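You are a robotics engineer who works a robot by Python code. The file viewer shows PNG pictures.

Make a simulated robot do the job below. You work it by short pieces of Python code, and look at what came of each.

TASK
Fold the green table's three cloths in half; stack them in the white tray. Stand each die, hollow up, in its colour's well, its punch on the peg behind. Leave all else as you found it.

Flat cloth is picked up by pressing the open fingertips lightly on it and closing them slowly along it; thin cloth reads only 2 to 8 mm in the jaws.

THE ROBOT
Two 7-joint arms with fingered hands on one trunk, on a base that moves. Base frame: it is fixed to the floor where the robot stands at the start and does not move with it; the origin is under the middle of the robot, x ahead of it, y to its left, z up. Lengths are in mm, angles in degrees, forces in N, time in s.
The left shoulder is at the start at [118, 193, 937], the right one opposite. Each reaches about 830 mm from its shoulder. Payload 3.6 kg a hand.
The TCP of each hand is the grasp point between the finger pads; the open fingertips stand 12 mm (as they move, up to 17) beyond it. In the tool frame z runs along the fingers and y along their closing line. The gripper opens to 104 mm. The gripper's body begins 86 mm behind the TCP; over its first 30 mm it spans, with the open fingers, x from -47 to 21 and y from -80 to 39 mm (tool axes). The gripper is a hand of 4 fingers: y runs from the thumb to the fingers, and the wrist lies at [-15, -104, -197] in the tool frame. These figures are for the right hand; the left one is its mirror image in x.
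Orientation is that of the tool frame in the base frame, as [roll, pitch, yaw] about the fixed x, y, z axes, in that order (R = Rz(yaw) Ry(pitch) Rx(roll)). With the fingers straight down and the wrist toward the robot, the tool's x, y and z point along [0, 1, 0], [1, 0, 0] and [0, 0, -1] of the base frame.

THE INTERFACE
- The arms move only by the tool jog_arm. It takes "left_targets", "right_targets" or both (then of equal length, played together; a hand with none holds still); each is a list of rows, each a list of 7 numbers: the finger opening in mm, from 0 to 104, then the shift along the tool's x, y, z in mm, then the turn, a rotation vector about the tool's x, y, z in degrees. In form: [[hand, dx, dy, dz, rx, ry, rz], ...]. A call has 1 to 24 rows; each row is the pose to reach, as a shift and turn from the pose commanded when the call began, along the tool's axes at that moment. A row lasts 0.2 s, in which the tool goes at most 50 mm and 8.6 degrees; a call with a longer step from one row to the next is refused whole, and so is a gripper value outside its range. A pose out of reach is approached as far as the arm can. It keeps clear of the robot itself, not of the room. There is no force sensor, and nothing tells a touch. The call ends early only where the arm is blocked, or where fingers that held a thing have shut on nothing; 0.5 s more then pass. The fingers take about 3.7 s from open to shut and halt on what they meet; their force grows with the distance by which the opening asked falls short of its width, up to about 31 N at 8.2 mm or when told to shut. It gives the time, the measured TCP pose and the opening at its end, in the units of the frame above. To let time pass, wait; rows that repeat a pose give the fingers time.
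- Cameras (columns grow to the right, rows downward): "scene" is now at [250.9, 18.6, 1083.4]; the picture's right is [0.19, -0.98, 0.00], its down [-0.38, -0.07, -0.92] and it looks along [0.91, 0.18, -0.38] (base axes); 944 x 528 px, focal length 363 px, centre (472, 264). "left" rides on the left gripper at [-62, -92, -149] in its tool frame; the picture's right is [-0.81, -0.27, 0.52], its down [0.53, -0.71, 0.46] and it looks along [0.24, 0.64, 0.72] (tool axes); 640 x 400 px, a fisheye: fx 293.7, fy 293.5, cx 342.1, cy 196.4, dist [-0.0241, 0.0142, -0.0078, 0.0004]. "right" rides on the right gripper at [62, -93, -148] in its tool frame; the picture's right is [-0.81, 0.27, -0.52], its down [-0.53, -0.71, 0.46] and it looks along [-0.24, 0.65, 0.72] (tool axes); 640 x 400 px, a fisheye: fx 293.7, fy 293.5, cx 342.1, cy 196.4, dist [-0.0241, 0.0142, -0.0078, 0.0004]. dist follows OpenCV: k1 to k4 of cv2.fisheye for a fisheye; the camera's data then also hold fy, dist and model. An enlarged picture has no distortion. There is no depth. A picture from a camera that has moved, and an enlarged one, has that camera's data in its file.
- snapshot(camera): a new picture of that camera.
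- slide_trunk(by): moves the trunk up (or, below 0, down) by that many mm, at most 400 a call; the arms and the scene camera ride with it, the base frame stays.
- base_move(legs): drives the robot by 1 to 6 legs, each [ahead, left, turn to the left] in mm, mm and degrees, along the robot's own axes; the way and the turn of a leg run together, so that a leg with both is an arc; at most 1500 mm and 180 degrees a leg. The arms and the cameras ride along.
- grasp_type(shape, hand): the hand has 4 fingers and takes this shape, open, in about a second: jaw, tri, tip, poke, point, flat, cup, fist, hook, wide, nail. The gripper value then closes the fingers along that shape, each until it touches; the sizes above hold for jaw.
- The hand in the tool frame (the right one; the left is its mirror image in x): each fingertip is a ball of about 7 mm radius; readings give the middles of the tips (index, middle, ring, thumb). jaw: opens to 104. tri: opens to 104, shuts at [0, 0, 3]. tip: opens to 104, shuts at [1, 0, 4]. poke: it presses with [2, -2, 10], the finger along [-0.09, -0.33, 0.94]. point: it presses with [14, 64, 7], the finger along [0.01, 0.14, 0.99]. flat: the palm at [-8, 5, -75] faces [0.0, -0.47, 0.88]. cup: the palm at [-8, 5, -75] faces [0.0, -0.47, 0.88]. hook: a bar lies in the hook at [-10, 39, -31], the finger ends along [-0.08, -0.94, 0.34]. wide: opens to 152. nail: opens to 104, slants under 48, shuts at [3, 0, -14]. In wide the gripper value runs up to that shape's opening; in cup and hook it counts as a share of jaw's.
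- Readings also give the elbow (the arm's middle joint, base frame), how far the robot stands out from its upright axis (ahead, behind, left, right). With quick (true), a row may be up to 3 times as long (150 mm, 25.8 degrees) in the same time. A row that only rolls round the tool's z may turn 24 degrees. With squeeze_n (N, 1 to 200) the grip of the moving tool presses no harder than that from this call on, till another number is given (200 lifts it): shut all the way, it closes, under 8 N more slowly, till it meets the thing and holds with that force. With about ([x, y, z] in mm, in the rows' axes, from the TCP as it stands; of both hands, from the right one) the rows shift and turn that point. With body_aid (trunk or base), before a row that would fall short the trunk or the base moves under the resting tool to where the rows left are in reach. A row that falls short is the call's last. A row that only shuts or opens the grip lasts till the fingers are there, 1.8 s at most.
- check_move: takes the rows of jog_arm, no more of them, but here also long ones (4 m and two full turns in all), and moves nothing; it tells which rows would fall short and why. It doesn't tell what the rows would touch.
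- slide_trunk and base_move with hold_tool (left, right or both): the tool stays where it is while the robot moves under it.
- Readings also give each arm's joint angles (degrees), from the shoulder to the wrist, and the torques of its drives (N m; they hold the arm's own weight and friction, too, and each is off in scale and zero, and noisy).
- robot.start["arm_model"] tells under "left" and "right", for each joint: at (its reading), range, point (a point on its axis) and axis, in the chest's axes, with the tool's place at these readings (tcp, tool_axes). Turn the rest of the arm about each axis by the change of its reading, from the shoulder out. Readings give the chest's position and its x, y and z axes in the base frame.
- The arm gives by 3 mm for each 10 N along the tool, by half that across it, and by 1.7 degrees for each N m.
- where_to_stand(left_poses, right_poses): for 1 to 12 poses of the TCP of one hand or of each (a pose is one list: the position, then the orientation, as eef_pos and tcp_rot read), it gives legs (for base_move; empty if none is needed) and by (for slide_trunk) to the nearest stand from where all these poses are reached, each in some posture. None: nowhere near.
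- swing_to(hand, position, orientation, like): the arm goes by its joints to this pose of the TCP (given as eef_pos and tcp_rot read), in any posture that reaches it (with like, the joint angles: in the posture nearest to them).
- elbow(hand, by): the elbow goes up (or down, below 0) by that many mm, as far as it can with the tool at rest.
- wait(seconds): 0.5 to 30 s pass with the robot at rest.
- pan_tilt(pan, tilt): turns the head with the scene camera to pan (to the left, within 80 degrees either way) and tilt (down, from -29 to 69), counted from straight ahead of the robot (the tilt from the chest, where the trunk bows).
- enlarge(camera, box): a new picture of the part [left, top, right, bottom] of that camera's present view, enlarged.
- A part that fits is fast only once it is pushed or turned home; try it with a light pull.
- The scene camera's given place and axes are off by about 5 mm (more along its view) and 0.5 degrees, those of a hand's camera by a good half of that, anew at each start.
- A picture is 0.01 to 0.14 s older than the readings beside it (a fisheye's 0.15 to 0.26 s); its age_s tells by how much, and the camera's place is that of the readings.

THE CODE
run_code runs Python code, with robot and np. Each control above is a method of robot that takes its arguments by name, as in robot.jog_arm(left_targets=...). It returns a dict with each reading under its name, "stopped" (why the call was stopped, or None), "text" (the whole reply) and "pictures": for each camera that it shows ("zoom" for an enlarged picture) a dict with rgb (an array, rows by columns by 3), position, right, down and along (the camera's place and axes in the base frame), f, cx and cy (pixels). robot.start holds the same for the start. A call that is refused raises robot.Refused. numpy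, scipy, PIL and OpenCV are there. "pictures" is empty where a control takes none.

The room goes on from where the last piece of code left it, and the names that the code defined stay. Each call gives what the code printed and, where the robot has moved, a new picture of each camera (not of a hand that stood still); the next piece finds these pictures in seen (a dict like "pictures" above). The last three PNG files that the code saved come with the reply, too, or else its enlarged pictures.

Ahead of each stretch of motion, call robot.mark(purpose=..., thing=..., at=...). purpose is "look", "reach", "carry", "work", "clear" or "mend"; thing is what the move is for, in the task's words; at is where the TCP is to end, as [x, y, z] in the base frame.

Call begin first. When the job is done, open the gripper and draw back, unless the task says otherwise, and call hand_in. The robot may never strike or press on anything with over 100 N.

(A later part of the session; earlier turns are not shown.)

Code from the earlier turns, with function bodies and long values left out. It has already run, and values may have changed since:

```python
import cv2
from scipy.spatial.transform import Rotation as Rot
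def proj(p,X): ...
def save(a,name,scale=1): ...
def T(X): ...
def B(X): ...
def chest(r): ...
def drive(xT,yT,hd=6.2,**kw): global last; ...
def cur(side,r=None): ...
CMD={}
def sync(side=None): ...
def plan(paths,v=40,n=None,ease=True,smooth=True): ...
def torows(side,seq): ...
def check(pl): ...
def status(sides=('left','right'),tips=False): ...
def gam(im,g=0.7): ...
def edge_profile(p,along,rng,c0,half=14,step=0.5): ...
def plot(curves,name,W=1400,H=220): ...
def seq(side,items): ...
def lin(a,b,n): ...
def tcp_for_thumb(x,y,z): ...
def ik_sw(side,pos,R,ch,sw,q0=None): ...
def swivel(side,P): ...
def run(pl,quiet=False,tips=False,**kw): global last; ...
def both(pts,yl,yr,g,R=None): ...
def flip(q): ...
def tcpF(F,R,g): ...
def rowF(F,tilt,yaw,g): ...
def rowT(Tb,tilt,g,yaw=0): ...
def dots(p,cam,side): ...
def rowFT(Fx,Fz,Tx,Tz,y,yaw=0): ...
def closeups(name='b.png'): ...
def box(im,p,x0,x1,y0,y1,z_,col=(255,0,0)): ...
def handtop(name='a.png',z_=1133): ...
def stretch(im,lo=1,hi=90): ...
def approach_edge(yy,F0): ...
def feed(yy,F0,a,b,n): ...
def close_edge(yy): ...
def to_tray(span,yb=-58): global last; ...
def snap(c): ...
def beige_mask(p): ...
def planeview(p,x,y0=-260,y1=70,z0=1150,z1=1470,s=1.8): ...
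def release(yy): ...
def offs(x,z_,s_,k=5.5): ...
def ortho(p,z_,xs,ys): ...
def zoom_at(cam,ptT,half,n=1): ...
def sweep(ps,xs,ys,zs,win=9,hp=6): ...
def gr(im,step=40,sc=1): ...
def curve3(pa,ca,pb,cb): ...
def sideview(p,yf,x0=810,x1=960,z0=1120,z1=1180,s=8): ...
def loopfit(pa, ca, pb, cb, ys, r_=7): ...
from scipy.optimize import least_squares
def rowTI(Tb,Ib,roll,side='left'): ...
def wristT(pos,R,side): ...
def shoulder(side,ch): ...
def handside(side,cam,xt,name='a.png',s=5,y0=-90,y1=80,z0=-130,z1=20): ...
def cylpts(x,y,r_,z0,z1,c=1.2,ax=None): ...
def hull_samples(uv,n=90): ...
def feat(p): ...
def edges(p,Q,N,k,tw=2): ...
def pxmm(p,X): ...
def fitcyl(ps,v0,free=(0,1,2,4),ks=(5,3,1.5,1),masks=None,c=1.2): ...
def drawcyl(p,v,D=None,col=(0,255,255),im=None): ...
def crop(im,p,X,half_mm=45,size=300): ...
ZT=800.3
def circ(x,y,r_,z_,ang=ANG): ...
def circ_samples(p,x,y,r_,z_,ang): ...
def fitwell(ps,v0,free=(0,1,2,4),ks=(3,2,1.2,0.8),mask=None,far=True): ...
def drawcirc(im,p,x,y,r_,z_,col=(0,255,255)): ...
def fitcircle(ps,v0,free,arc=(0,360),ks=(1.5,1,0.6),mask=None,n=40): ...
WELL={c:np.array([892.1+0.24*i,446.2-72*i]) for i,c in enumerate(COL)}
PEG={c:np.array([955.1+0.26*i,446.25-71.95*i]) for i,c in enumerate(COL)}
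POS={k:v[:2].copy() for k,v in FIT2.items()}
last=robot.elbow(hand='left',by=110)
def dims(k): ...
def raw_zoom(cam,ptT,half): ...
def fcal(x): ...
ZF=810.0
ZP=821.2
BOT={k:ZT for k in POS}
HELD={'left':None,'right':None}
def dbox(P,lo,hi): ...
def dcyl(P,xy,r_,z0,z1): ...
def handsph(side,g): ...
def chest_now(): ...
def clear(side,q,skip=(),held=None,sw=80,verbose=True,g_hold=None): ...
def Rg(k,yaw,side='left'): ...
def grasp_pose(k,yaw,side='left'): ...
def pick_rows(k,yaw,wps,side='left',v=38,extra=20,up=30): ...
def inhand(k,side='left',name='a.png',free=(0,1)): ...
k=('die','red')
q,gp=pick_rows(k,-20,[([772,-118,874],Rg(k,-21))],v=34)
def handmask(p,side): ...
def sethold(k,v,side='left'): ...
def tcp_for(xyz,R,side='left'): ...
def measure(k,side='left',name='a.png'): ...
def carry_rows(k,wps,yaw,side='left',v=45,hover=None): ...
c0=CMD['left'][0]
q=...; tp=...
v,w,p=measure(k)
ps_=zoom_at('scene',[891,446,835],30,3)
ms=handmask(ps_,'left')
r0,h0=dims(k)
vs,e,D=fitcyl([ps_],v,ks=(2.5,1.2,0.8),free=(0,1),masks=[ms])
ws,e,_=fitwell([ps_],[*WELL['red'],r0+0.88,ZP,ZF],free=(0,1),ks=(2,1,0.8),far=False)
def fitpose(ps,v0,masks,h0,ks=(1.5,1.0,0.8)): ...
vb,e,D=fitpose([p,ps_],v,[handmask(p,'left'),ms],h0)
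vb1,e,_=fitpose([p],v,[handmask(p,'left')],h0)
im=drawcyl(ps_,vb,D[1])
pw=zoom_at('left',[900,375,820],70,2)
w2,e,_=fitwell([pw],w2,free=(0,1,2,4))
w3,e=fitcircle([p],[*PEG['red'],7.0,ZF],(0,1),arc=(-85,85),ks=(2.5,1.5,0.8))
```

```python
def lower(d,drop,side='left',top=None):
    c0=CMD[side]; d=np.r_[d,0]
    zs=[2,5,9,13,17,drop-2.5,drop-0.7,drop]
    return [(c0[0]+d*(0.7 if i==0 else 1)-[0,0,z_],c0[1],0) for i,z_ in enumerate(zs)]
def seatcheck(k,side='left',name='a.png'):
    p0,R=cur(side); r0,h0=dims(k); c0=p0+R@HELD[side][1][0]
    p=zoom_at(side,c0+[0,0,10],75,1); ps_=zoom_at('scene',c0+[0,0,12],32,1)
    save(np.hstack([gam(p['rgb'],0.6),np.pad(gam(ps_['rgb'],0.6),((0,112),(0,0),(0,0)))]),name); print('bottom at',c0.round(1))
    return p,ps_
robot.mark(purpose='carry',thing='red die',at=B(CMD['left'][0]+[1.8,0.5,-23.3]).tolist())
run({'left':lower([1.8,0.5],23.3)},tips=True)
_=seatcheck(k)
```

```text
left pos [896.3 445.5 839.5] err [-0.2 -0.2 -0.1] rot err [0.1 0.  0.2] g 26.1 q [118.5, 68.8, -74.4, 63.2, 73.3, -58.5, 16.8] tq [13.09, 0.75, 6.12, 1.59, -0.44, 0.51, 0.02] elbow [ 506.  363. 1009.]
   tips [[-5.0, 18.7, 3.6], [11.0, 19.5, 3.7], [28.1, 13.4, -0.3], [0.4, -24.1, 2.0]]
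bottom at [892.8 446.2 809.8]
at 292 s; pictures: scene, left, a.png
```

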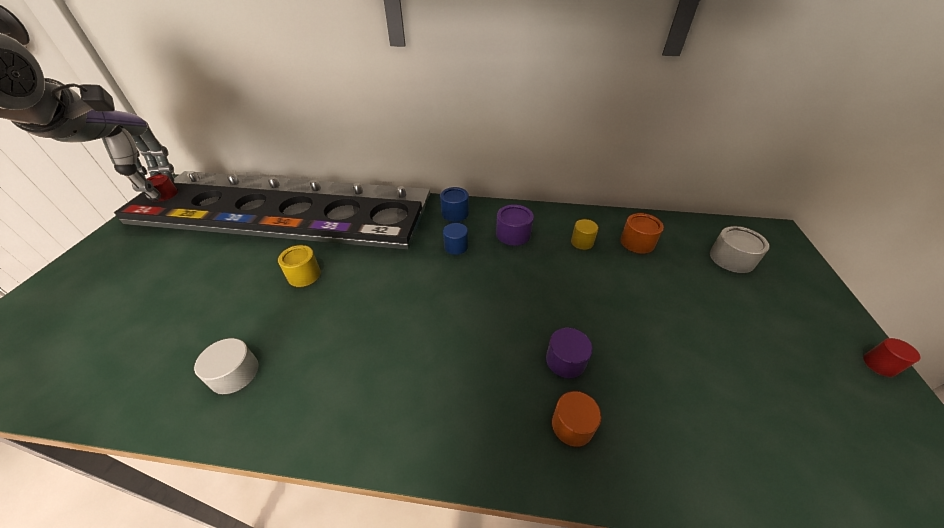

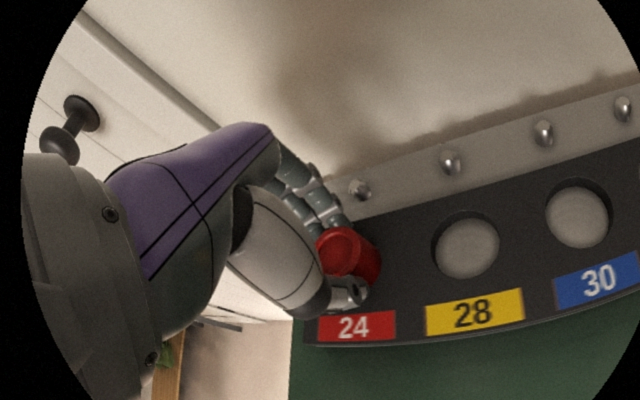

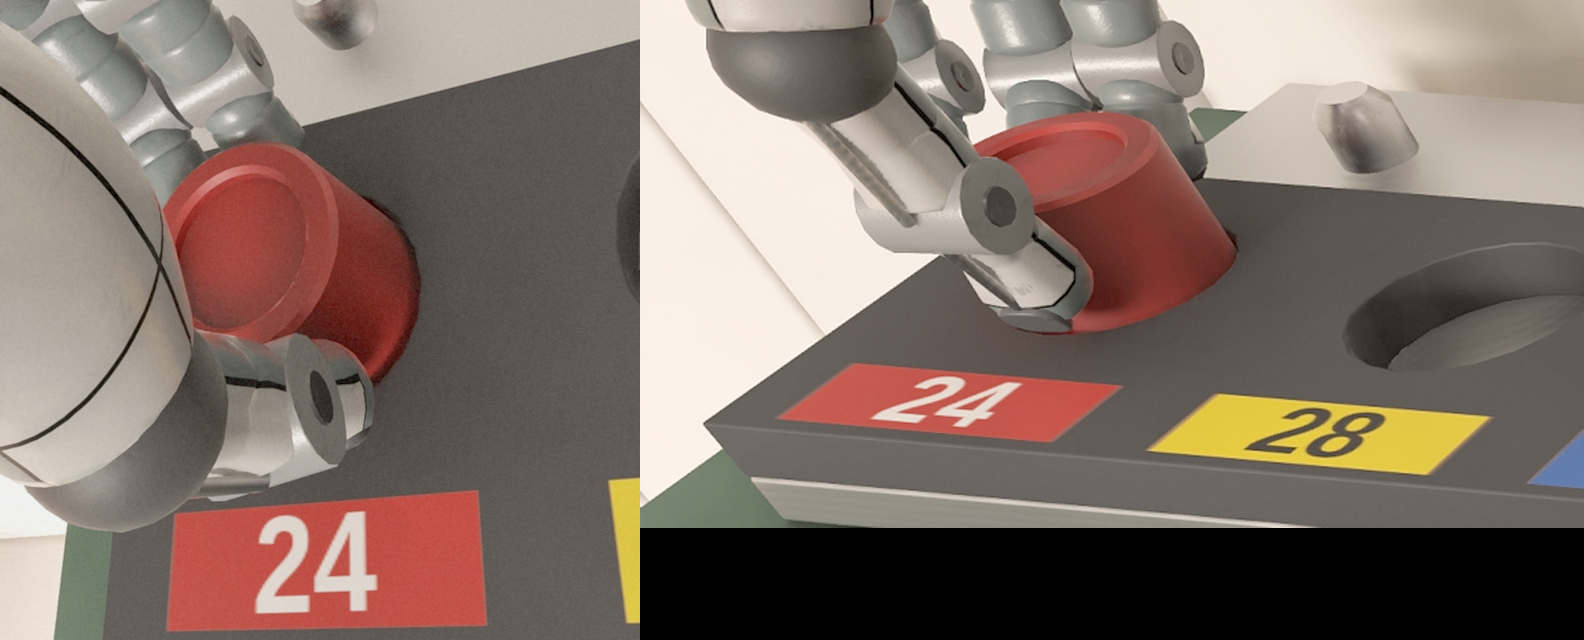

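```python
def release_rows(k,side='left',extra=11,up=(4,13,26)):
    c0=CMD[side]; g=2*dims(k)[0]+extra
    POS[k]=(WELL if k[0]=='die' else PEG)[k[1]].copy(); BOT[k]=ZF; HELD[side]=None
    return [(c0[0],c0[1],g)]+[(c0[0]+[0,0,u],c0[1],g) for u in up]
def from_end(side,q,fn):
    keep=list(CMD[side]); CMD[side]=list(q[-1])
    try: return fn()
    finally: CMD[side]=keep
q0=release_rows(('die','red'))
k=('punch','red')
q1,gp=from_end('left',q0,lambda:pick_rows(k,-42,[([872,425,886],Rg(k,17)),([790,100,892],Rg(k,-5)),([745,-300,885],Rg(k,-34)),([735,-455,868],Rg(k,-42))],v=48))
q=q0+q1
clear('left',q,g_hold=27)
robot.mark(purpose='clear',thing='red die',at=B(q0[-1][0]).tolist())
r=check({'left':q})
```

```text
clear: red punch 0@33, red die 1@0, plate 7@0, peg 17@0, base 18@0, yellow die 45@12, purple punch 49@19 | reach 558 rows 34
check: left hand would fall short: row 19, 20, 21, 22, 23, 24 (row 19: the arm would meet the robot's body; short by 21.0 mm and 1.0 degrees; no clear posture reaches the last pose from here; it does with the base -71.0 mm ahead and -71.0 to the left; it does with the tool turned by [-9.0, -12.0, 1.0] degrees about the base axes; with body_aid the robot looks for a place from which the rows are in reach)
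left fingertips at the last pose, as now bent (base frame): [[792.0, -412.0, 823.0], [801.0, -399.0, 822.0], [806.0, -381.0, 825.0], [760.0, -383.0, 822.0]]
at 292 s; pictures: scene
```

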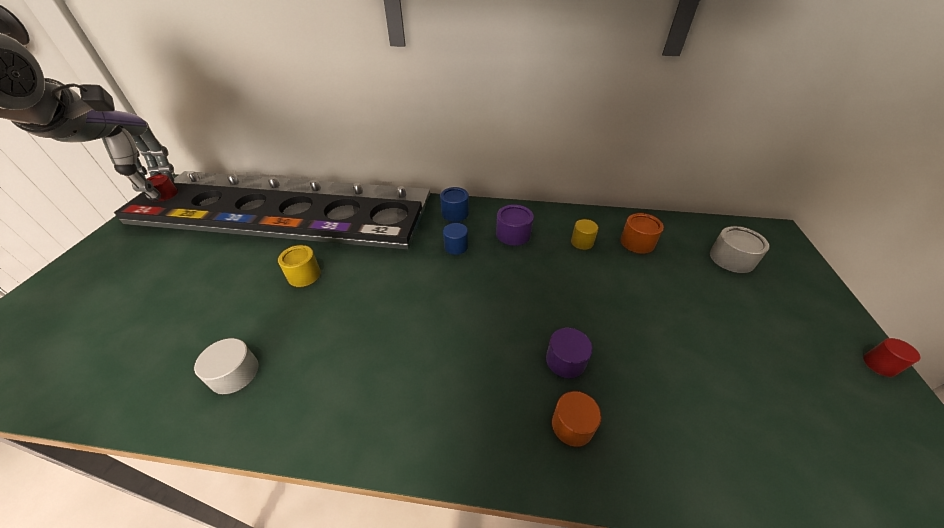

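```python
for yw in (-55,-65,-75,-85,-95):
    q1,gp=from_end('left',q0,lambda:pick_rows(k,yw,[([872,425,886],Rg(k,17)),([790,100,892],Rg(k,-12)),([752,-300,885],Rg(k,yw+12)),([737,-455,868],Rg(k,yw))],v=48))
    print(yw); r=robot.check_move(left_targets=torows('left',(q0+q1)[1::2]+[q1[-1]])); print(r['text'].split('\n')[0])
```

```text
-55
left hand would fall short: row 14, 15, 16, 17, 18 (row 14: the arm would meet the robot's body; short by 29.0 mm and 1.0 degrees; no clear posture reaches the last pose from here; it does with the base -71.0 mm ahead and -71.0 to the left; it does with the tool turned by [-11.0, -10.0, 1.0] degrees about the base axes; with body_aid the robot looks for a place from which the rows are in reach)
-65
left hand would fall short: row 14, 15, 16, 17, 18 (row 14: the arm would meet the robot's body; short by 23.0 mm and 1.0 degrees; no clear posture reaches the last pose from here; it does with the base 0.0 mm ahead and -100.0 to the left; it does with the tool turned by [-4.0, -15.0, 1.0] degrees about the base axes; with body_aid the robot looks for a place from which the rows are in reach)
-75
left hand would fall short: row 14, 15, 16, 17, 18 (row 14: the arm would meet the robot's body; short by 28.0 mm and 1.0 degrees; no clear posture reaches the last pose from here; it does with the base 0.0 mm ahead and -100.0 to the left; it does with the tool turned by [-6.0, -14.0, 1.0] degrees about the base axes; with body_aid the robot looks for a place from which the rows are in reach)
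-85
left hand would fall short: row 14, 15, 16, 17, 18 (row 14: the arm would meet the robot's body; short by 35.0 mm and 2.0 degrees; no clear posture reaches the last pose from here; it does with the base 0.0 mm ahead and -100.0 to the left; it does with the tool turned by [-8.0, -12.0, 1.0] degrees about the base axes; with body_aid the robot looks for a place from which the rows are in reach)
-95
left hand would fall short: row 14, 15, 16, 17, 18 (row 14: the arm would meet the robot's body; short by 48.0 mm and 2.0 degrees; no clear posture reaches the last pose from here; it does with the base 0.0 mm ahead and -100.0 to the left; it does with the tool turned by [-10.0, -11.0, 1.0] degrees about the base axes; with body_aid the robot looks for a place from which the rows are in reach)
at 292 s; pictures: scene
```

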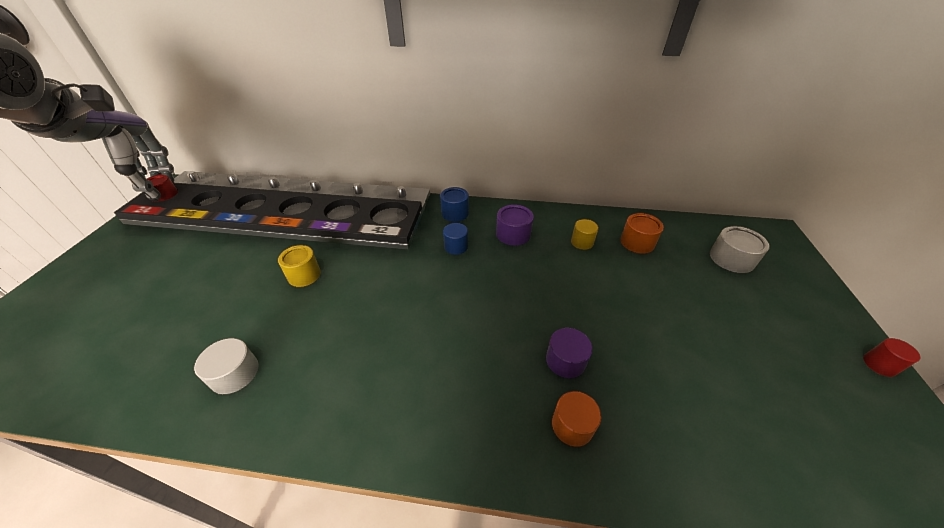

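```python
q1=from_end('left',q0,lambda:plan({'left':([([872,425,886],Rg(k,17)),([785,100,890],Rg(k,-12)),([738,-335,872],Rg(k,-55))],47)},v=48)['left'])
q=q0+q1; clear('left',q)
if 'every row' in check({'left':q})['text']:
    robot.mark(purpose='clear',thing='red die',at=B(q0[-1][0]).tolist())
    run({'left':q0},quiet=True)
    robot.mark(purpose='reach',thing='red punch',at=B(grasp_pose(k,-55)[0]).tolist())
    if run({'left':q1}):
        drive(268.5,-207,hd=5.9); sync(); status(); CMD['left'][2]=47.; CMD['right'][2]=76.
def locate(k,side='left',half=50,name=None):
    p=zoom_at(side,[*POS[k],815],half,1); r0,h0=dims(k)
    v,e,D=fitcyl([p],[*POS[k],r0,BOT[k],BOT[k]+h0],ks=(4,2,1),free=(0,1),masks=[handmask(p,side)] if side!='scene' else None); print(k,side,'d',(v[:2]-POS[k]).round(1),round(e,2))
    if name: save(drawcyl(p,v,D[0]),name)
    return v[:2]
xy=locate(k,name='a.png'); xy2=locate(k,'scene',40)
```

```text
clear: red die 1@0, plate 7@0, peg 17@0, base 18@0, purple punch 40@20, yellow die 43@12, wall 55@0 | reach 544 rows 26
check: every row is in reach
left fingertips at the last pose, as now bent (base frame): [[779.0, -271.0, 869.0], [791.0, -260.0, 869.0], [800.0, -244.0, 871.0], [754.0, -235.0, 869.0]]
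left pos [ 738.  -335.3  872.5] err [ 0.  -0.3  0.5] rot err [-0.1  0.2  0. ] g 45.8 q [125.2, 0.5, -80.5, 92.5, 66.8, -66.9, 41.0] tq [15.91, -0.99, 7.43, 1.58, -0.46, 0.59, 0.07] elbow [ 677.   55. 1018.]
base [ 268.89 -210.97] 5.8 None
left pos [ 737.6 -436.6  872.7] err [0. 0. 0.] rot err [0. 0. 0.] g 45.8 q [125.2, 0.6, -80.5, 92.7, 66.8, -66.9, 41.1] tq [15.3, -1.3, 7.3, 1.45, -0.38, 0.54, 0.04] elbow [ 676.  -45. 1018.]
right pos [ 609.9 -694.   899.4] err [0. 0. 0.] rot err [0. 0. 0.] g 75.8 q [77.8, 141.8, -61.3, 134.2, 78.0, -18.9, 45.2] tq [0.05, 8.37, 5.82, -3.17, -0.1, 0.56, 0.08] elbow [ 221. -615. 1204.]
('punch', 'red') left d [ 0.3 -1.5] 0.08
('punch', 'red') scene d [ 0.2 -1. ] 0.07
at 300 s; pictures: scene, right, left, a.png
```

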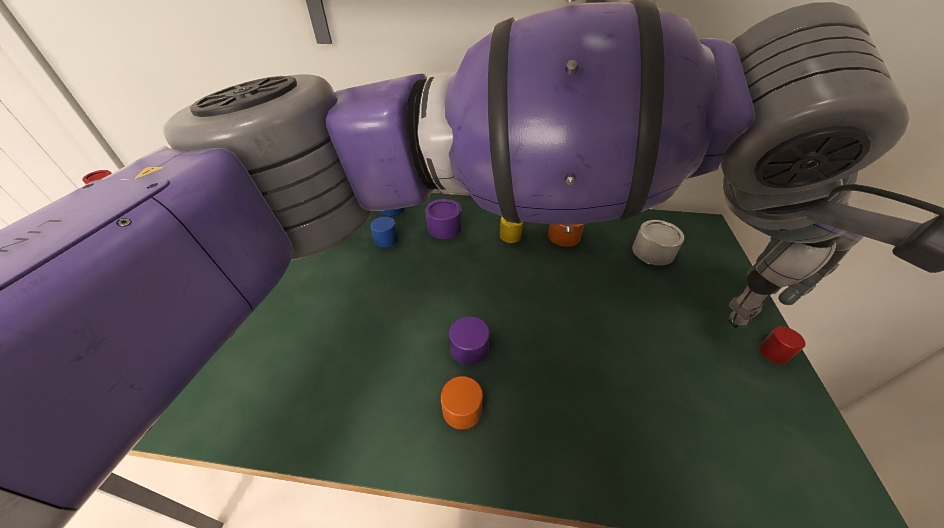

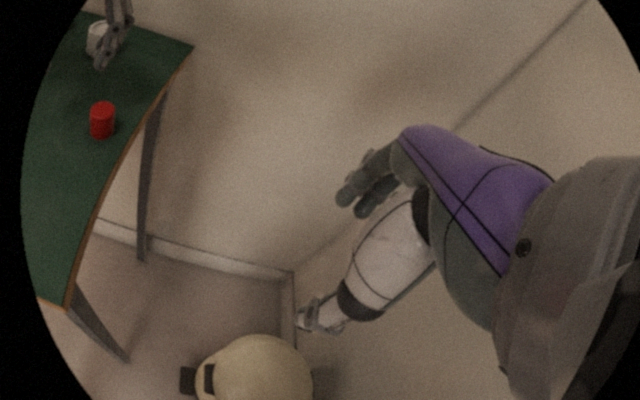

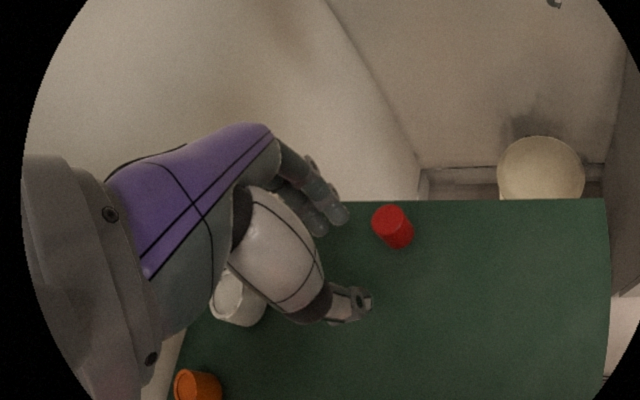

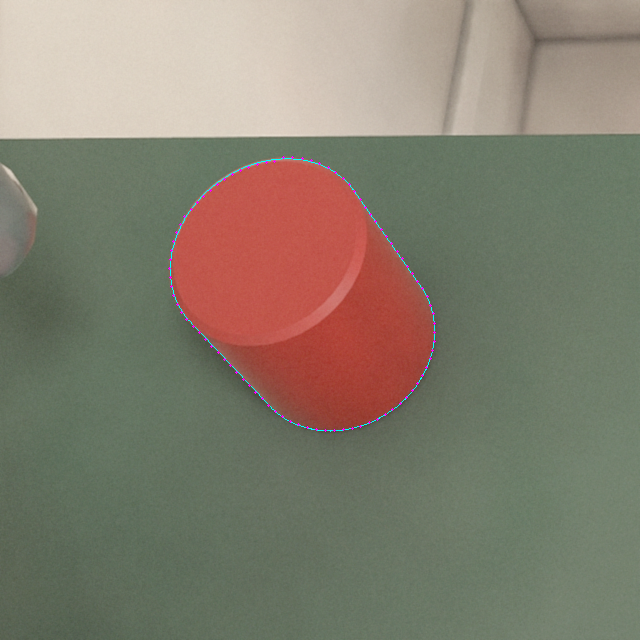

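```python
def grasp_pose(k,yaw,side='left'):
    R=Rg(k,yaw,side); hz=26 if k[0]=='die' else 22
    return np.r_[POS[k],ZT+hz]-R@np.array([1.7 if side=='left' else -1.7,-1.6,3.4]),R
POS[k]=xy
q,gp=pick_rows(k,-55,[],v=22,up=28)
clear('left',q,g_hold=27)
robot.mark(purpose='reach',thing='red punch',at=B(gp).tolist())
if 'every row' in check({'left':q})['text'] and run({'left':q},tips=True):
    p,v,e,D=inhand(k); print(v.round(2),e,'moved',(v[:2]-POS[k]).round(1)); save(drawcyl(p,v,D[0]),'a.png')
    if last['left_gripper_width']>12 and e<0.2:
        sethold(k,v)
        robot.mark(purpose='carry',thing='red punch',at=B([*PEG['red'],836]).tolist())
        c0=CMD['left']; pl=plan({'left':([(c0[0]+[0,2,25],c0[1]),([742,-430,880],Rg(k,-45))],0)},v=28)
        if run(pl):
            drive(270,0,hd=5.9); sync(); status(tips=True); CMD['right'][2]=76.; CMD['left'][2]=0.
```

```text
clear: red punch -2@7, shelf 60@0, white die 97@0, purple punch 103@6, orange punch 106@6, blue punch 177@6, purple die 186@6 | reach 484 rows 8
check: every row is in reach
left fingertips at the last pose, as now bent (base frame): [[795.0, -426.0, 823.0], [808.0, -415.0, 822.0], [822.0, -404.0, 825.0], [759.0, -376.0, 822.0]]
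left pos [ 732.7 -481.7  825.8] err [ 0.3 -0.3 -0. ] rot err [ 0.  -0.2  0.1] g 16.5 q [125.5, -7.1, -89.1, 84.7, 64.5, -59.2, 44.7] tq [14.95, -1.43, 7.1, 1.24, -0.39, 0.53, 0.04] elbow [ 669.  -88. 1014.]
   tips [[-6.9, 13.4, 4.1], [10.9, 12.4, 4.1], [28.2, 6.8, 1.5], [0.6, -20.6, 3.3]]
[ 731.45 -475.77   13.5   800.3   830.6     0.      0.  ] 0.061404183792189544 moved [-1.3  3.6]
in hand [ 3.7 -6.5 25.1]
left pos [ 741.9 -430.1  880.3] err [-0.1 -0.1  0.3] rot err [-0.2 -0.4 -0.1] g 15.8 q [131.2, 0.9, -85.4, 95.0, 65.1, -67.6, 55.7] tq [15.99, -1.13, 7.3, 0.43, -0.43, 0.31, 0.0] elbow [ 675.  -44. 1048.]
base [271.82   4.87] 5.6 None
left pos [ 742.7 -218.8  880.1] err [0. 0. 0.] rot err [0. 0. 0.] g 15.8 q [131.2, 0.8, -85.4, 94.8, 65.2, -67.6, 55.4] tq [15.53, -1.07, 7.33, 0.71, -0.51, 0.42, 0.04] elbow [ 678.  166. 1048.]
   tips [[-4.7, 12.9, 4.3], [10.9, 12.4, 4.1], [27.9, 6.5, 0.8], [1.7, -21.6, 3.5]]
right pos [ 609.5 -482.   900. ] err [0. 0. 0.] rot err [0. 0. 0.] g 75.8 q [77.9, 141.8, -61.3, 134.3, 77.8, -18.9, 45.4] tq [-0.05, 8.22, 5.65, -3.44, -0.06, 0.51, 0.13] elbow [ 221. -403. 1204.]
   tips [[5.6, 44.7, 4.0], [-10.9, 44.9, 3.0], [-28.0, 45.7, 0.3], [0.4, -46.5, 3.4]]
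at 307 s; pictures: scene, right, left, a.png
```

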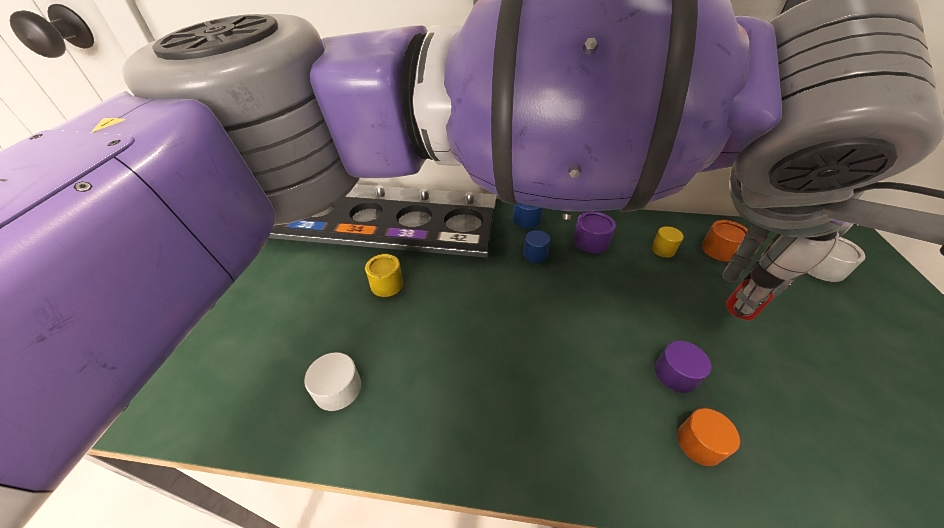

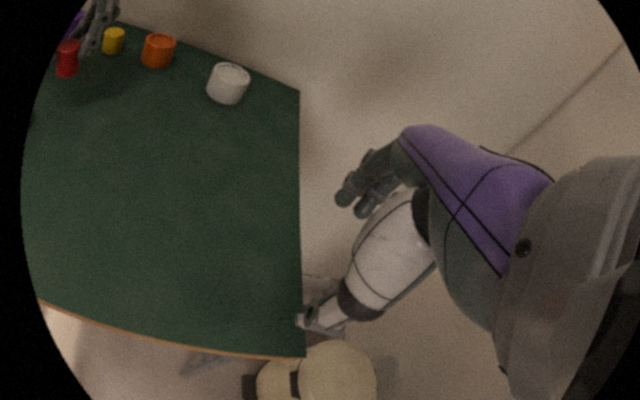

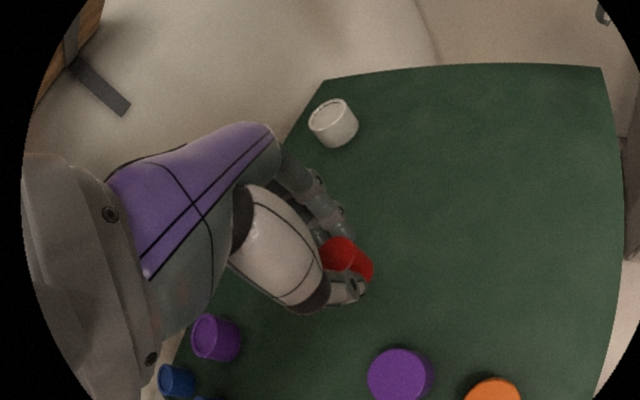

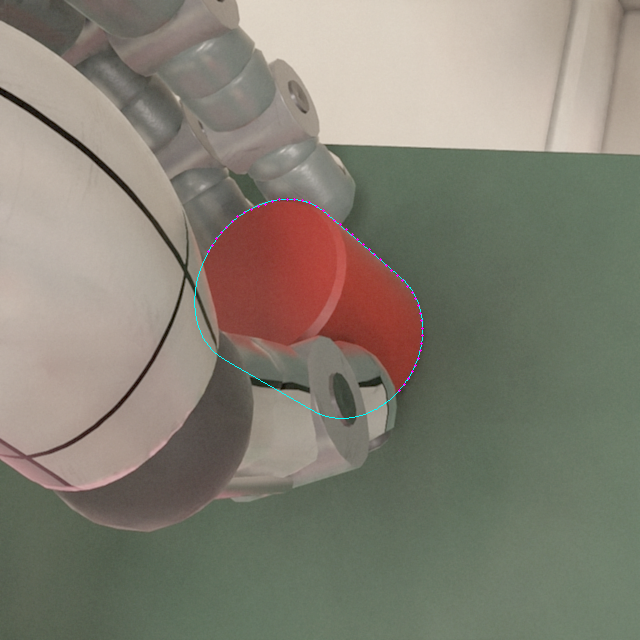

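```python
def seat_edges(p,k,w,m2,kk):
    r0,h0=dims(k); cp=T(p['position']); az=np.arctan2(cp[1]-w[1],cp[0]-w[0]); sc=pxmm(p,[w[0],w[1],ZP]); out=[]
    if k[0]=='die':
        arcs=[(r0+0.88,ZP,-70,70,36)]
        if p.get('cam')=='scene': arcs=[(r0+0.88,ZP,-50,50,30),(r0+0.88,ZF,145,215,20),(r0+0.88,ZP,75,285,50)]
    else: arcs=[(7.0,ZF,-80,80,30),(4.5,824.35,0,350,30)]
    for r_,z_,a0,a1,n in arcs:
        Q,N=circ_samples(p,w[0],w[1],r_,z_,az+np.radians(np.linspace(a0,a1,n))); E_,g=edges(p,Q,N,max(2,kk*sc),tw=1); ok=(g>0)&m2(Q)
        if ok.any(): out.append((E_[ok],N[ok],r_,z_))
    return out,sc
def measure(k,side='left',name='a.png',cams=None):
    p0,R=cur(side); r0,h0=dims(k); c0=p0+R@HELD[side][1][0]; c=k[1]; w0=(WELL if k[0]=='die' else PEG)[c]
    ps=[]
    for cam in cams or (side,'scene'):
        p=zoom_at(cam,c0+[0,0,2],85 if cam==side else 30,3); p['cam']=cam; ps.append(p)
    ms=[handmask(p,side) for p in ps]; n=len(ps)
    # x: gap(2) dz tilt(2), then each camera's own view of the seat
    x=np.r_[c0[:2]-w0,0,0,0,np.zeros(2*n)]
    for i,p in enumerate(ps):
        v,e,_=fitcyl([p],[c0[0],c0[1],r0,c0[2],c0[2]+h0,0,0],ks=(4,2.5,1.2),free=(0,1),masks=[ms[i]]); p['v']=v; p['w']=w0.copy()
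        H=cv2.convexHull(proj(p,B(cylpts(*v[:5]))).astype(np.float32))
        p['m2']=(lambda H,m,sc:lambda Q:m(Q)&np.array([cv2.pointPolygonTest(H,(float(a_),float(b_)),True)<-1.6*sc for a_,b_ in Q]))(H,ms[i],pxmm(p,c0))
        for kk in (3,2,1.2,0.8):
            SE,sc=seat_edges(p,k,p['w'],p['m2'],kk)
            if not SE: break
            s=least_squares(lambda w:np.r_[np.concatenate([((E_*N).sum(1)-(proj(p,B(circ(w[0],w[1],r_,z_)))@N.T).max(0))/sc for E_,N,r_,z_ in SE]),0.02*(w-w0)],p['w'],loss='cauchy',f_scale=max(0.15,0.15*kk)); p['w']=s.x
        p['SE']=SE; p['sc']=sc
        _,_,D=fitcyl([p],v,ks=(1.5,),free=(0,1,5,6),masks=[ms[i]]); p['D']=D[0]
        print(p['cam'],'part-kin',(v[:2]-c0[:2]).round(1),'seat-map',(p['w']-w0).round(1),'n',sum(len(a_[0]) for a_ in SE),'e',round(e,2),round(float(np.median(abs(s.fun))),2),'to go',(p['w']-v[:2]).round(1))
    def f(x):
        o=[[x[2]/1.5*0.4,x[3]/3*0.4,x[4]/3*0.4]]
        for p in ps:
            _,E_,N,sc=p['D']; P=B(cylpts(p['w'][0]-x[0],p['w'][1]-x[1],r0,c0[2]+x[2],c0[2]+x[2]+h0,ax=x[3:5]))
            o.append(((E_*N).sum(1)-(proj(p,P)@N.T).max(0))/sc)
        return np.concatenate(o)
    s=least_squares(f,np.r_[ps[0]['w']-ps[0]['v'][:2],0,0,0],loss='soft_l1',f_scale=0.2); x=s.x
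    print('JOINT to go',x[:2].round(2),'dz',x[2].round(2),'tilt',x[3:].round(1),'e',np.median(abs(s.fun)).round(2),'bottom z',(c0[2]+x[2]).round(1))
    ims=[]
    for p in ps:
        im=drawcyl(p,[p['w'][0]-x[0],p['w'][1]-x[1],r0,c0[2]+x[2],c0[2]+x[2]+h0,x[3],x[4]],p['D'])
        for E_,N,r_,z_ in p['SE']:
            drawcirc(im,p,*p['w'],r_,z_,col=(0,255,0))
            for e_ in E_: cv2.circle(im,tuple(np.round(e_).astype(int).tolist()),1,(255,0,255),-1)
        ims.append(np.pad(im,((0,640-im.shape[0]),(0,0),(0,0))))
    save(np.hstack(ims),name)
    return x,c0[2]+x[2]
q,tp=carry_rows(k,[([770,0,884],Rg(k,-8)),([835,230,882],Rg(k,28)),([935,385,870],Rg(k,54))],60)
clear('left',q,held=HELD['left'],g_hold=20)
robot.mark(purpose='carry',thing='red punch',at=B(tp-[0,0,24]).tolist())
if 'every row' in check({'left':q})['text'] and run({'left':q},tips=True):
    x,zb=measure(k)
```

```text
clear: peg 10@19, wall 13@19, plate 17@18, yellow die 22@9, red die 24@16, base 24@19, purple punch 30@1 | reach 544 rows 20
check: every row is in reach
left fingertips at the last pose, as now bent (base frame): [[915.0, 560.0, 857.0], [901.0, 567.0, 857.0], [882.0, 567.0, 858.0], [896.0, 531.0, 857.0]]
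left pos [959.1 448.6 860.3] err [-0.1 -1.   0.4] rot err [ 0.3 -0.1  0.1] g 13.3 q [129.9, 48.8, -89.0, 62.5, 52.9, -81.0, 77.2] tq [16.92, -1.82, 5.48, 1.51, -0.78, 0.25, 0.08] elbow [ 596.  407. 1033.]
   tips [[-6.6, 11.8, 4.8], [11.3, 13.0, 4.0], [27.9, 6.5, 0.8], [-1.6, -20.6, 3.1]]
left part-kin [-0.5  0.7] seat-map [ 1.9 -1. ] n 30 e 0.18 0.08 to go [ 2.4 -0.8]
scene part-kin [0.2 3.3] seat-map [-0.2 -0.6] n 60 e 0.18 0.04 to go [-0.3 -3.1]
JOINT to go [3.85 1.01] dz 1.95 tilt [-2.6  3.3] e 0.21 bottom z 836.7
at 312 s; pictures: scene, left, a.png
```

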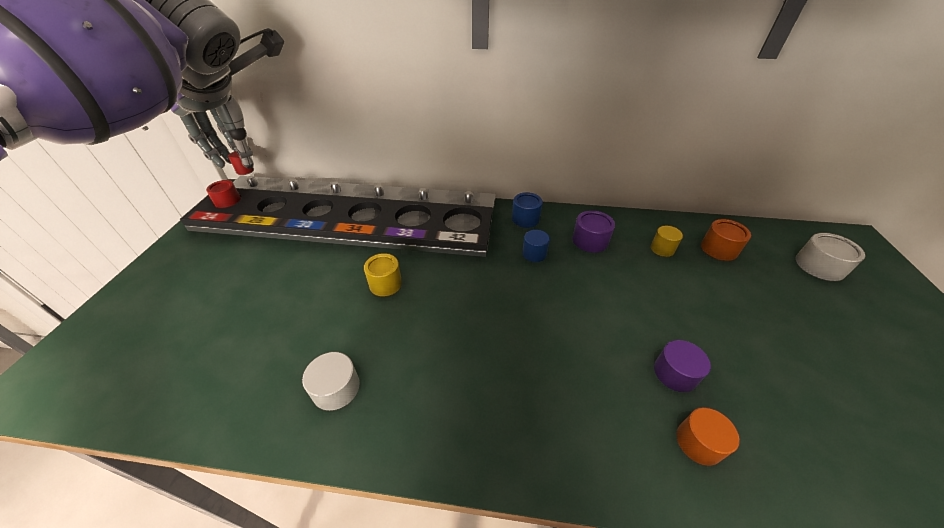

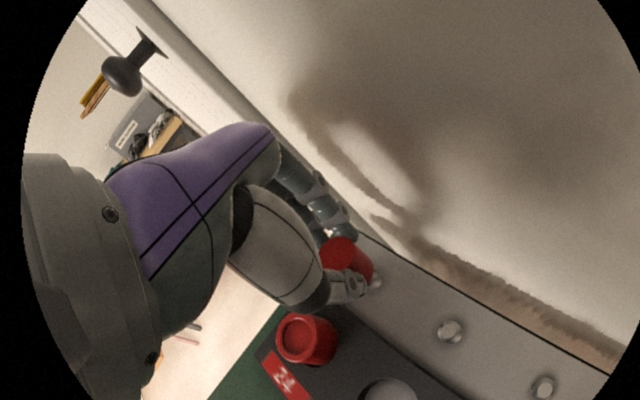

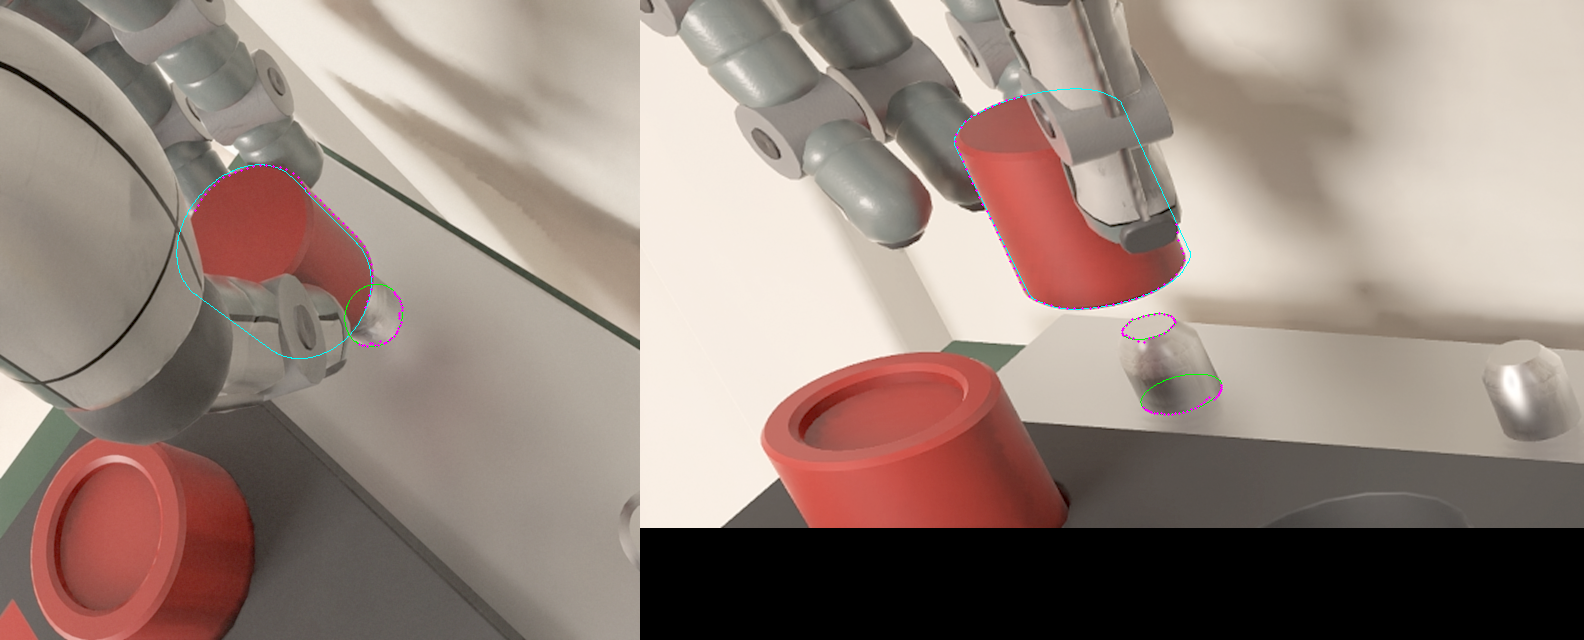

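```python
p0,R=cur('left'); r0,h0=dims(k); c0=p0+R@HELD['left'][1][0]
ph=zoom_at('left',c0+[0,0,10],50,3); psn=zoom_at('scene',c0+[0,0,8],16,3); pr=zoom_at('right',c0+[0,0,0],20,3)
for nm,p in (('hand',ph),('scene',psn)):
    m=handmask(p,'left')
    v,e,D=fitcyl([p],[c0[0],c0[1],r0,c0[2]+1,c0[2]+1+h0,0,0],ks=(4,2.5,1.2),free=(0,1),masks=[m])
    v,e,D=fitcyl([p],v,ks=(1.5,1,0.7),free=(0,1,5,6),masks=[m]); print(nm,v.round(2),round(e,3)); p['im']=drawcyl(p,v,D[0])
    v,e,D=fitcyl([p],v,ks=(1,0.7),free=(0,1,2,5,6),masks=[m]); print('   r free',v.round(2),round(e,3))
save(np.hstack([ph['im'],np.pad(psn['im'],((0,112),(0,0),(0,0)))]),'a.png')
pw=zoom_at('left',[955,374,815],40,2); w3,e=fitcircle([pw],[*PEG['yellow'],7.0,ZF],(0,1),arc=(-85,85),ks=(3,1.5,0.8)); print('yellow peg base',(w3[:2]-PEG['yellow']).round(2),e)
w3,e=fitcircle([pw],[*w3[:2],4.5,824.35],(0,1),ks=(1.5,0.8)); print('yellow peg top',(w3[:2]-PEG['yellow']).round(2),e)
pw=zoom_at('left',[892,446,830],50,2); v,e,D=fitcyl([pw],[*WELL['red'],18,ZF,ZF+35.7],ks=(3,1.5,1),free=(0,1)); print('red die',(v[:2]-WELL['red']).round(2),e)
save(gam(pr['rgb'],0.6),'b.png')
```

```text
hand [953.7  445.6   13.5  835.78 866.08   3.4    1.23] 0.052
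   r free [953.77 445.36  13.34 835.78 866.08   2.45   1.63] 0.043
scene [951.56 445.93  13.5  835.78 866.08  -1.74   3.51] 0.077
   r free [951.42 446.23  13.28 835.78 866.08  -1.     3.12] 0.062
yellow peg base [ 2.5 -0.6] 0.037889558133107036
yellow peg top [ 2.42 -0.7 ] 0.02872447864166075
red die [0.3  3.05] 0.29960889669588475
at 312 s; pictures: a.png, b.png
```

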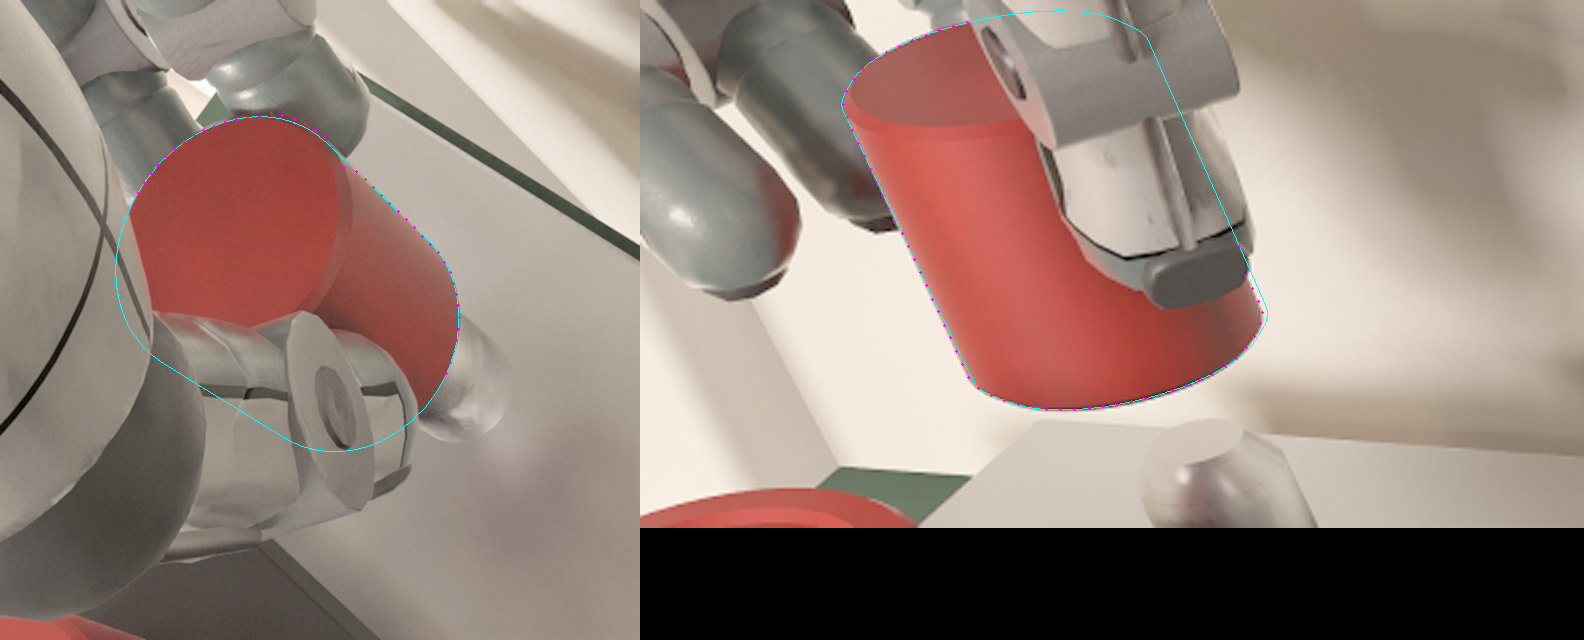

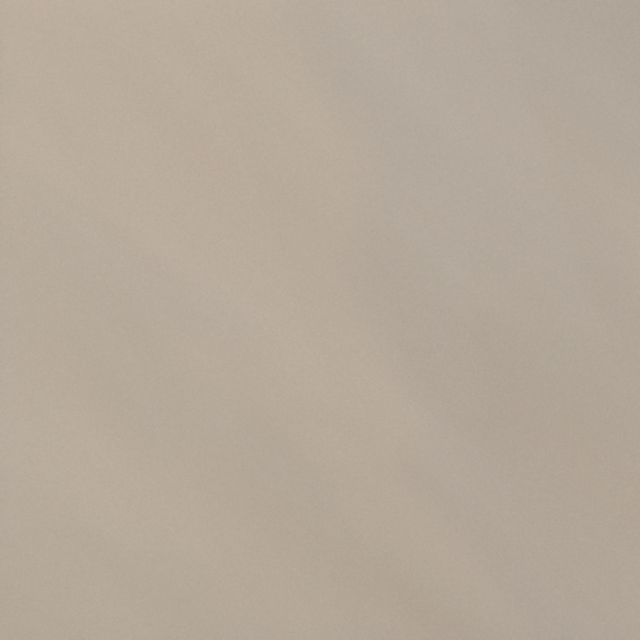

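```python
def lower(d,drop,side='left'):
    c0=CMD[side]; d=np.r_[d,0]
    zs=[1.5,4.5,8.5,12.5,16.5,(16.5+drop)/2,drop-1,drop]
    return [(c0[0]+d*(0.75 if i==0 else 1)-[0,0,z_],c0[1],0) for i,z_ in enumerate(zs)]
robot.mark(purpose='carry',thing='red punch',at=B(CMD['left'][0]+[2.8,-0.2,-25.6]).tolist())
run({'left':lower([2.8,-0.2],25.6)},tips=True)
_=seatcheck(k)
```

```text
left pos [961.2 447.1 835.8] err [-0.7 -2.3  1.5] rot err [0.  0.1 0.1] g 13.2 q [127.1, 48.2, -88.8, 61.6, 52.2, -78.9, 78.3] tq [16.07, -0.39, 5.43, 0.63, -1.19, 0.7, 0.18] elbow [ 598.  405. 1022.]
   tips [[-6.6, 11.8, 4.8], [11.3, 13.0, 4.0], [27.9, 6.5, 0.8], [-0.1, -20.8, 2.7]]
bottom at [956.3 443.4 810.3]
at 313 s; pictures: scene, left, a.png
```

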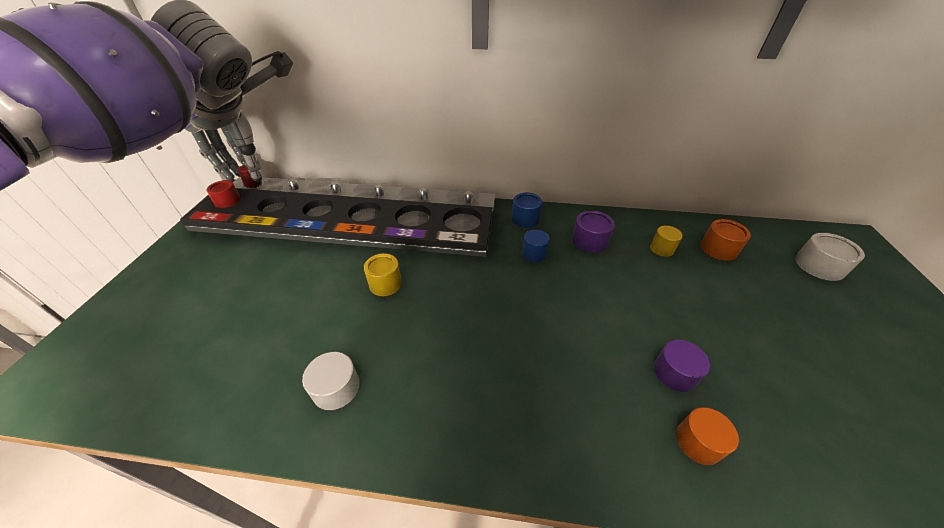

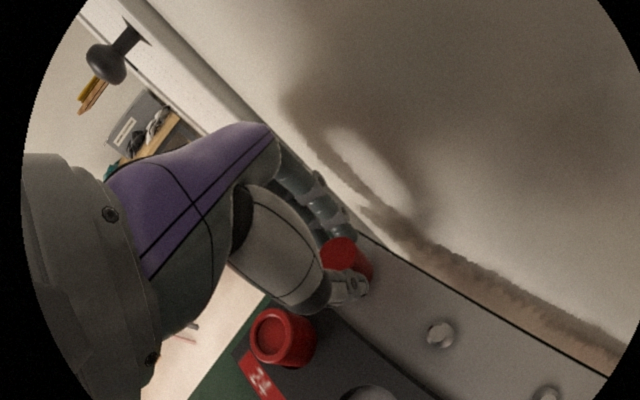

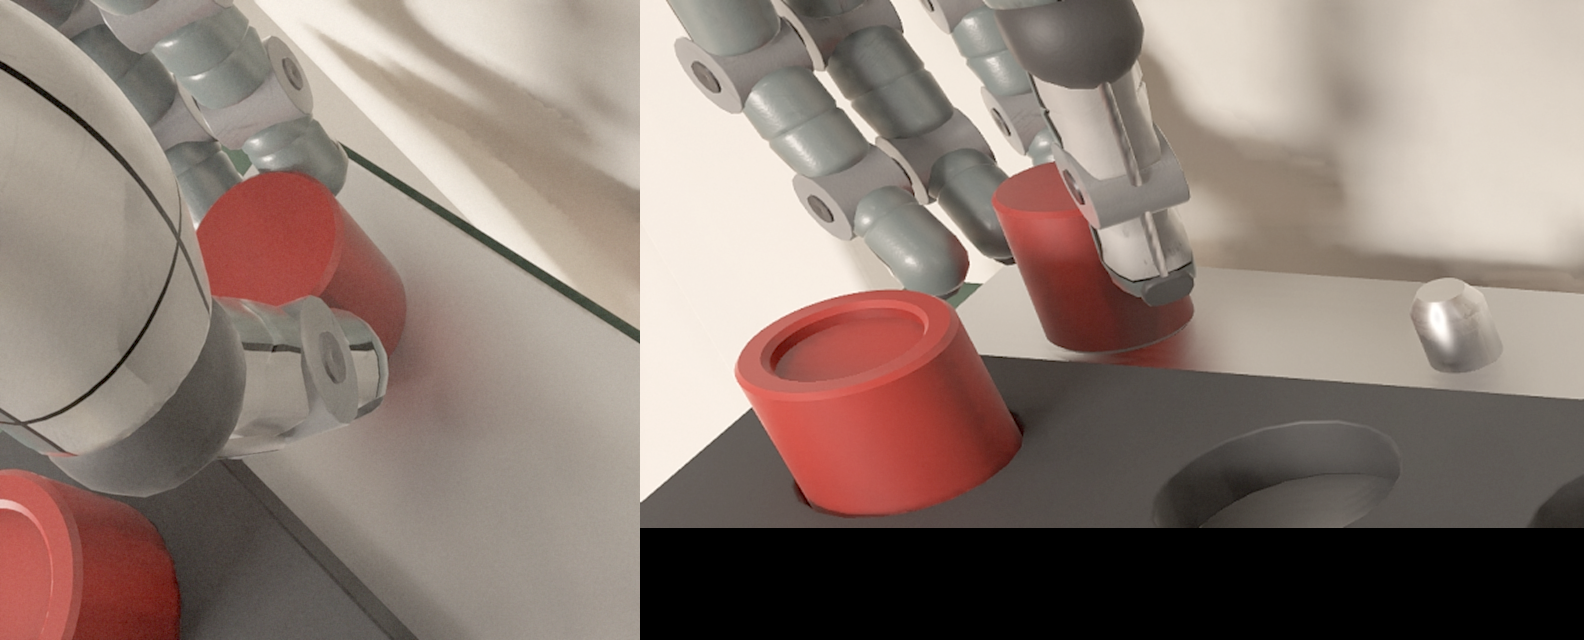

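```python
def release_rows(k,side='left',extra=12,up=(4,13,26)):
    c0=CMD[side]; g=2*dims(k)[0]+extra; t=np.array(last[side+'_fingertips']); sh=c0[1]@np.array([0,0.8*((t[0,1]+t[1,1])/2+t[3,1])/2,0]); sh[2]=0
    p0=cur(side)[0]*0.5+c0[0]*0.5; p0[2]=c0[0][2]
    POS[k]=(WELL if k[0]=='die' else PEG)[k[1]].copy(); BOT[k]=ZF; HELD[side]=None
    g0=last[side+'_gripper_width']; n=int(np.ceil((g-g0)/6.0))
    return [(p0+sh*min(1,(i+1)/n*1.3),c0[1],g) for i in range(n)]+[(p0+sh+[0,0,u],c0[1],g) for u in up]
def seated(k):
    r0,h0=dims(k); p=zoom_at('scene',[*POS[k],830],26,2); cp=T(p['position'])
    # the top rim, at the seat's place: its height tells whether the part is down
    def m(Q,N):
        c=proj(p,B(np.array([[*POS[k],ZF+h0-6]])))[0]; return Q[:,1]<c[1]+ (0 if k[0]=='punch' else 10)
    v=np.array([*POS[k],r0,ZF,ZF+h0,0,0])
    for kk in (3,1.5,1):
        _,_,D=fitcyl([p],v,ks=(kk,),free=(0,),masks=[m]); _,E_,N,sc=D[0]; a_=np.r_[POS[k]-cp[:2]]; a_/=np.linalg.norm(a_); lat=np.array([-a_[1],a_[0]])
        s=least_squares(lambda x:((E_*N).sum(1)-(proj(p,B(cylpts(*(POS[k]+lat*x[0]),r0,ZF+x[1],ZF+x[1]+h0)))@N.T).max(0))/sc,[0,0],loss='cauchy',f_scale=0.2)
        v=np.array([*(POS[k]+lat*s.x[0]),r0,ZF+s.x[1],ZF+s.x[1]+h0,0,0])
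    print(k,'sideways',s.x[0].round(1),'height over seat',s.x[1].round(1),'e',np.median(abs(s.fun)).round(2))
    return crop(drawcyl(p,v,D[0]),p,[*POS[k],828],42,400)
def do_pick(k,q0,q1,gp,kprev=None,side='left'):
    clear(side,q0+q1,g_hold=None,skip=(k,))
    if 'every row' not in check({side:q0+q1})['text']: return False
    if q0:
        robot.mark(purpose='clear',thing=f'{kprev[1]} {kprev[0]}',at=B(q0[-1][0]).tolist())
        if not run({side:q0},quiet=True): return False
    robot.mark(purpose='reach',thing=f'{k[1]} {k[0]}',at=B(gp).tolist())
    if not run({side:q1},tips=True,squeeze_n=SQ): return False
    p,v,e,D=inhand(k,side); print('grip fit',round(e,2),'moved',(v[:2]-POS[k]).round(1)); sethold(k,v,side)
    return cv2.resize(drawcyl(p,v,D[0]),(400,400))
SQ=14
kp=k; q0=release_rows(kp)
k=('die','yellow'); print(locate(k,'scene',40))
q1,gp=from_end('left',q0,lambda:pick_rows(k,10,[([925,405,876],Rg(k,52)),([815,235,878],Rg(k,20))],v=45))
im=do_pick(k,q0,q1,gp,kp)
save(np.hstack([im,seated(('die','red')),seated(('punch','red'))]),'a.png')
```

```text
('die', 'yellow') scene d [0.2 0.3] 0.11
[773.7  164.45]
clear: red punch 2@0, wall 8@0, peg 9@0, plate 12@3, base 13@0, red die 25@10, white punch 70@22 | reach 545 rows 24
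check: every row is in reach
left fingertips at the last pose, as now bent (base frame): [[767.0, 242.0, 825.0], [763.0, 259.0, 826.0], [751.0, 274.0, 829.0], [733.0, 239.0, 827.0]]
left pos [775.4 161.8 830.2] err [ 0.1 -1.   0.5] rot err [0.3 0.2 0.1] g 31.6 q [128.2, 55.0, -90.8, 131.2, 52.6, -88.1, 87.5] tq [12.67, -1.55, 6.36, 0.94, -0.71, -0.01, 0.05] elbow [ 572.  430. 1026.]
   tips [[-6.0, 23.4, 3.4], [11.0, 23.4, 4.6], [27.3, 16.2, 0.5], [-0.1, -23.7, 3.5]]
grip fit 0.1 moved [ 0.1 -0.1]
in hand [ 2.4 -2.  29.9]
('die', 'red') sideways -0.8 height over seat -1.8 e 0.52
('punch', 'red') sideways 0.4 height over seat -1.1 e 0.45
at 321 s; pictures: scene, left, a.png
```

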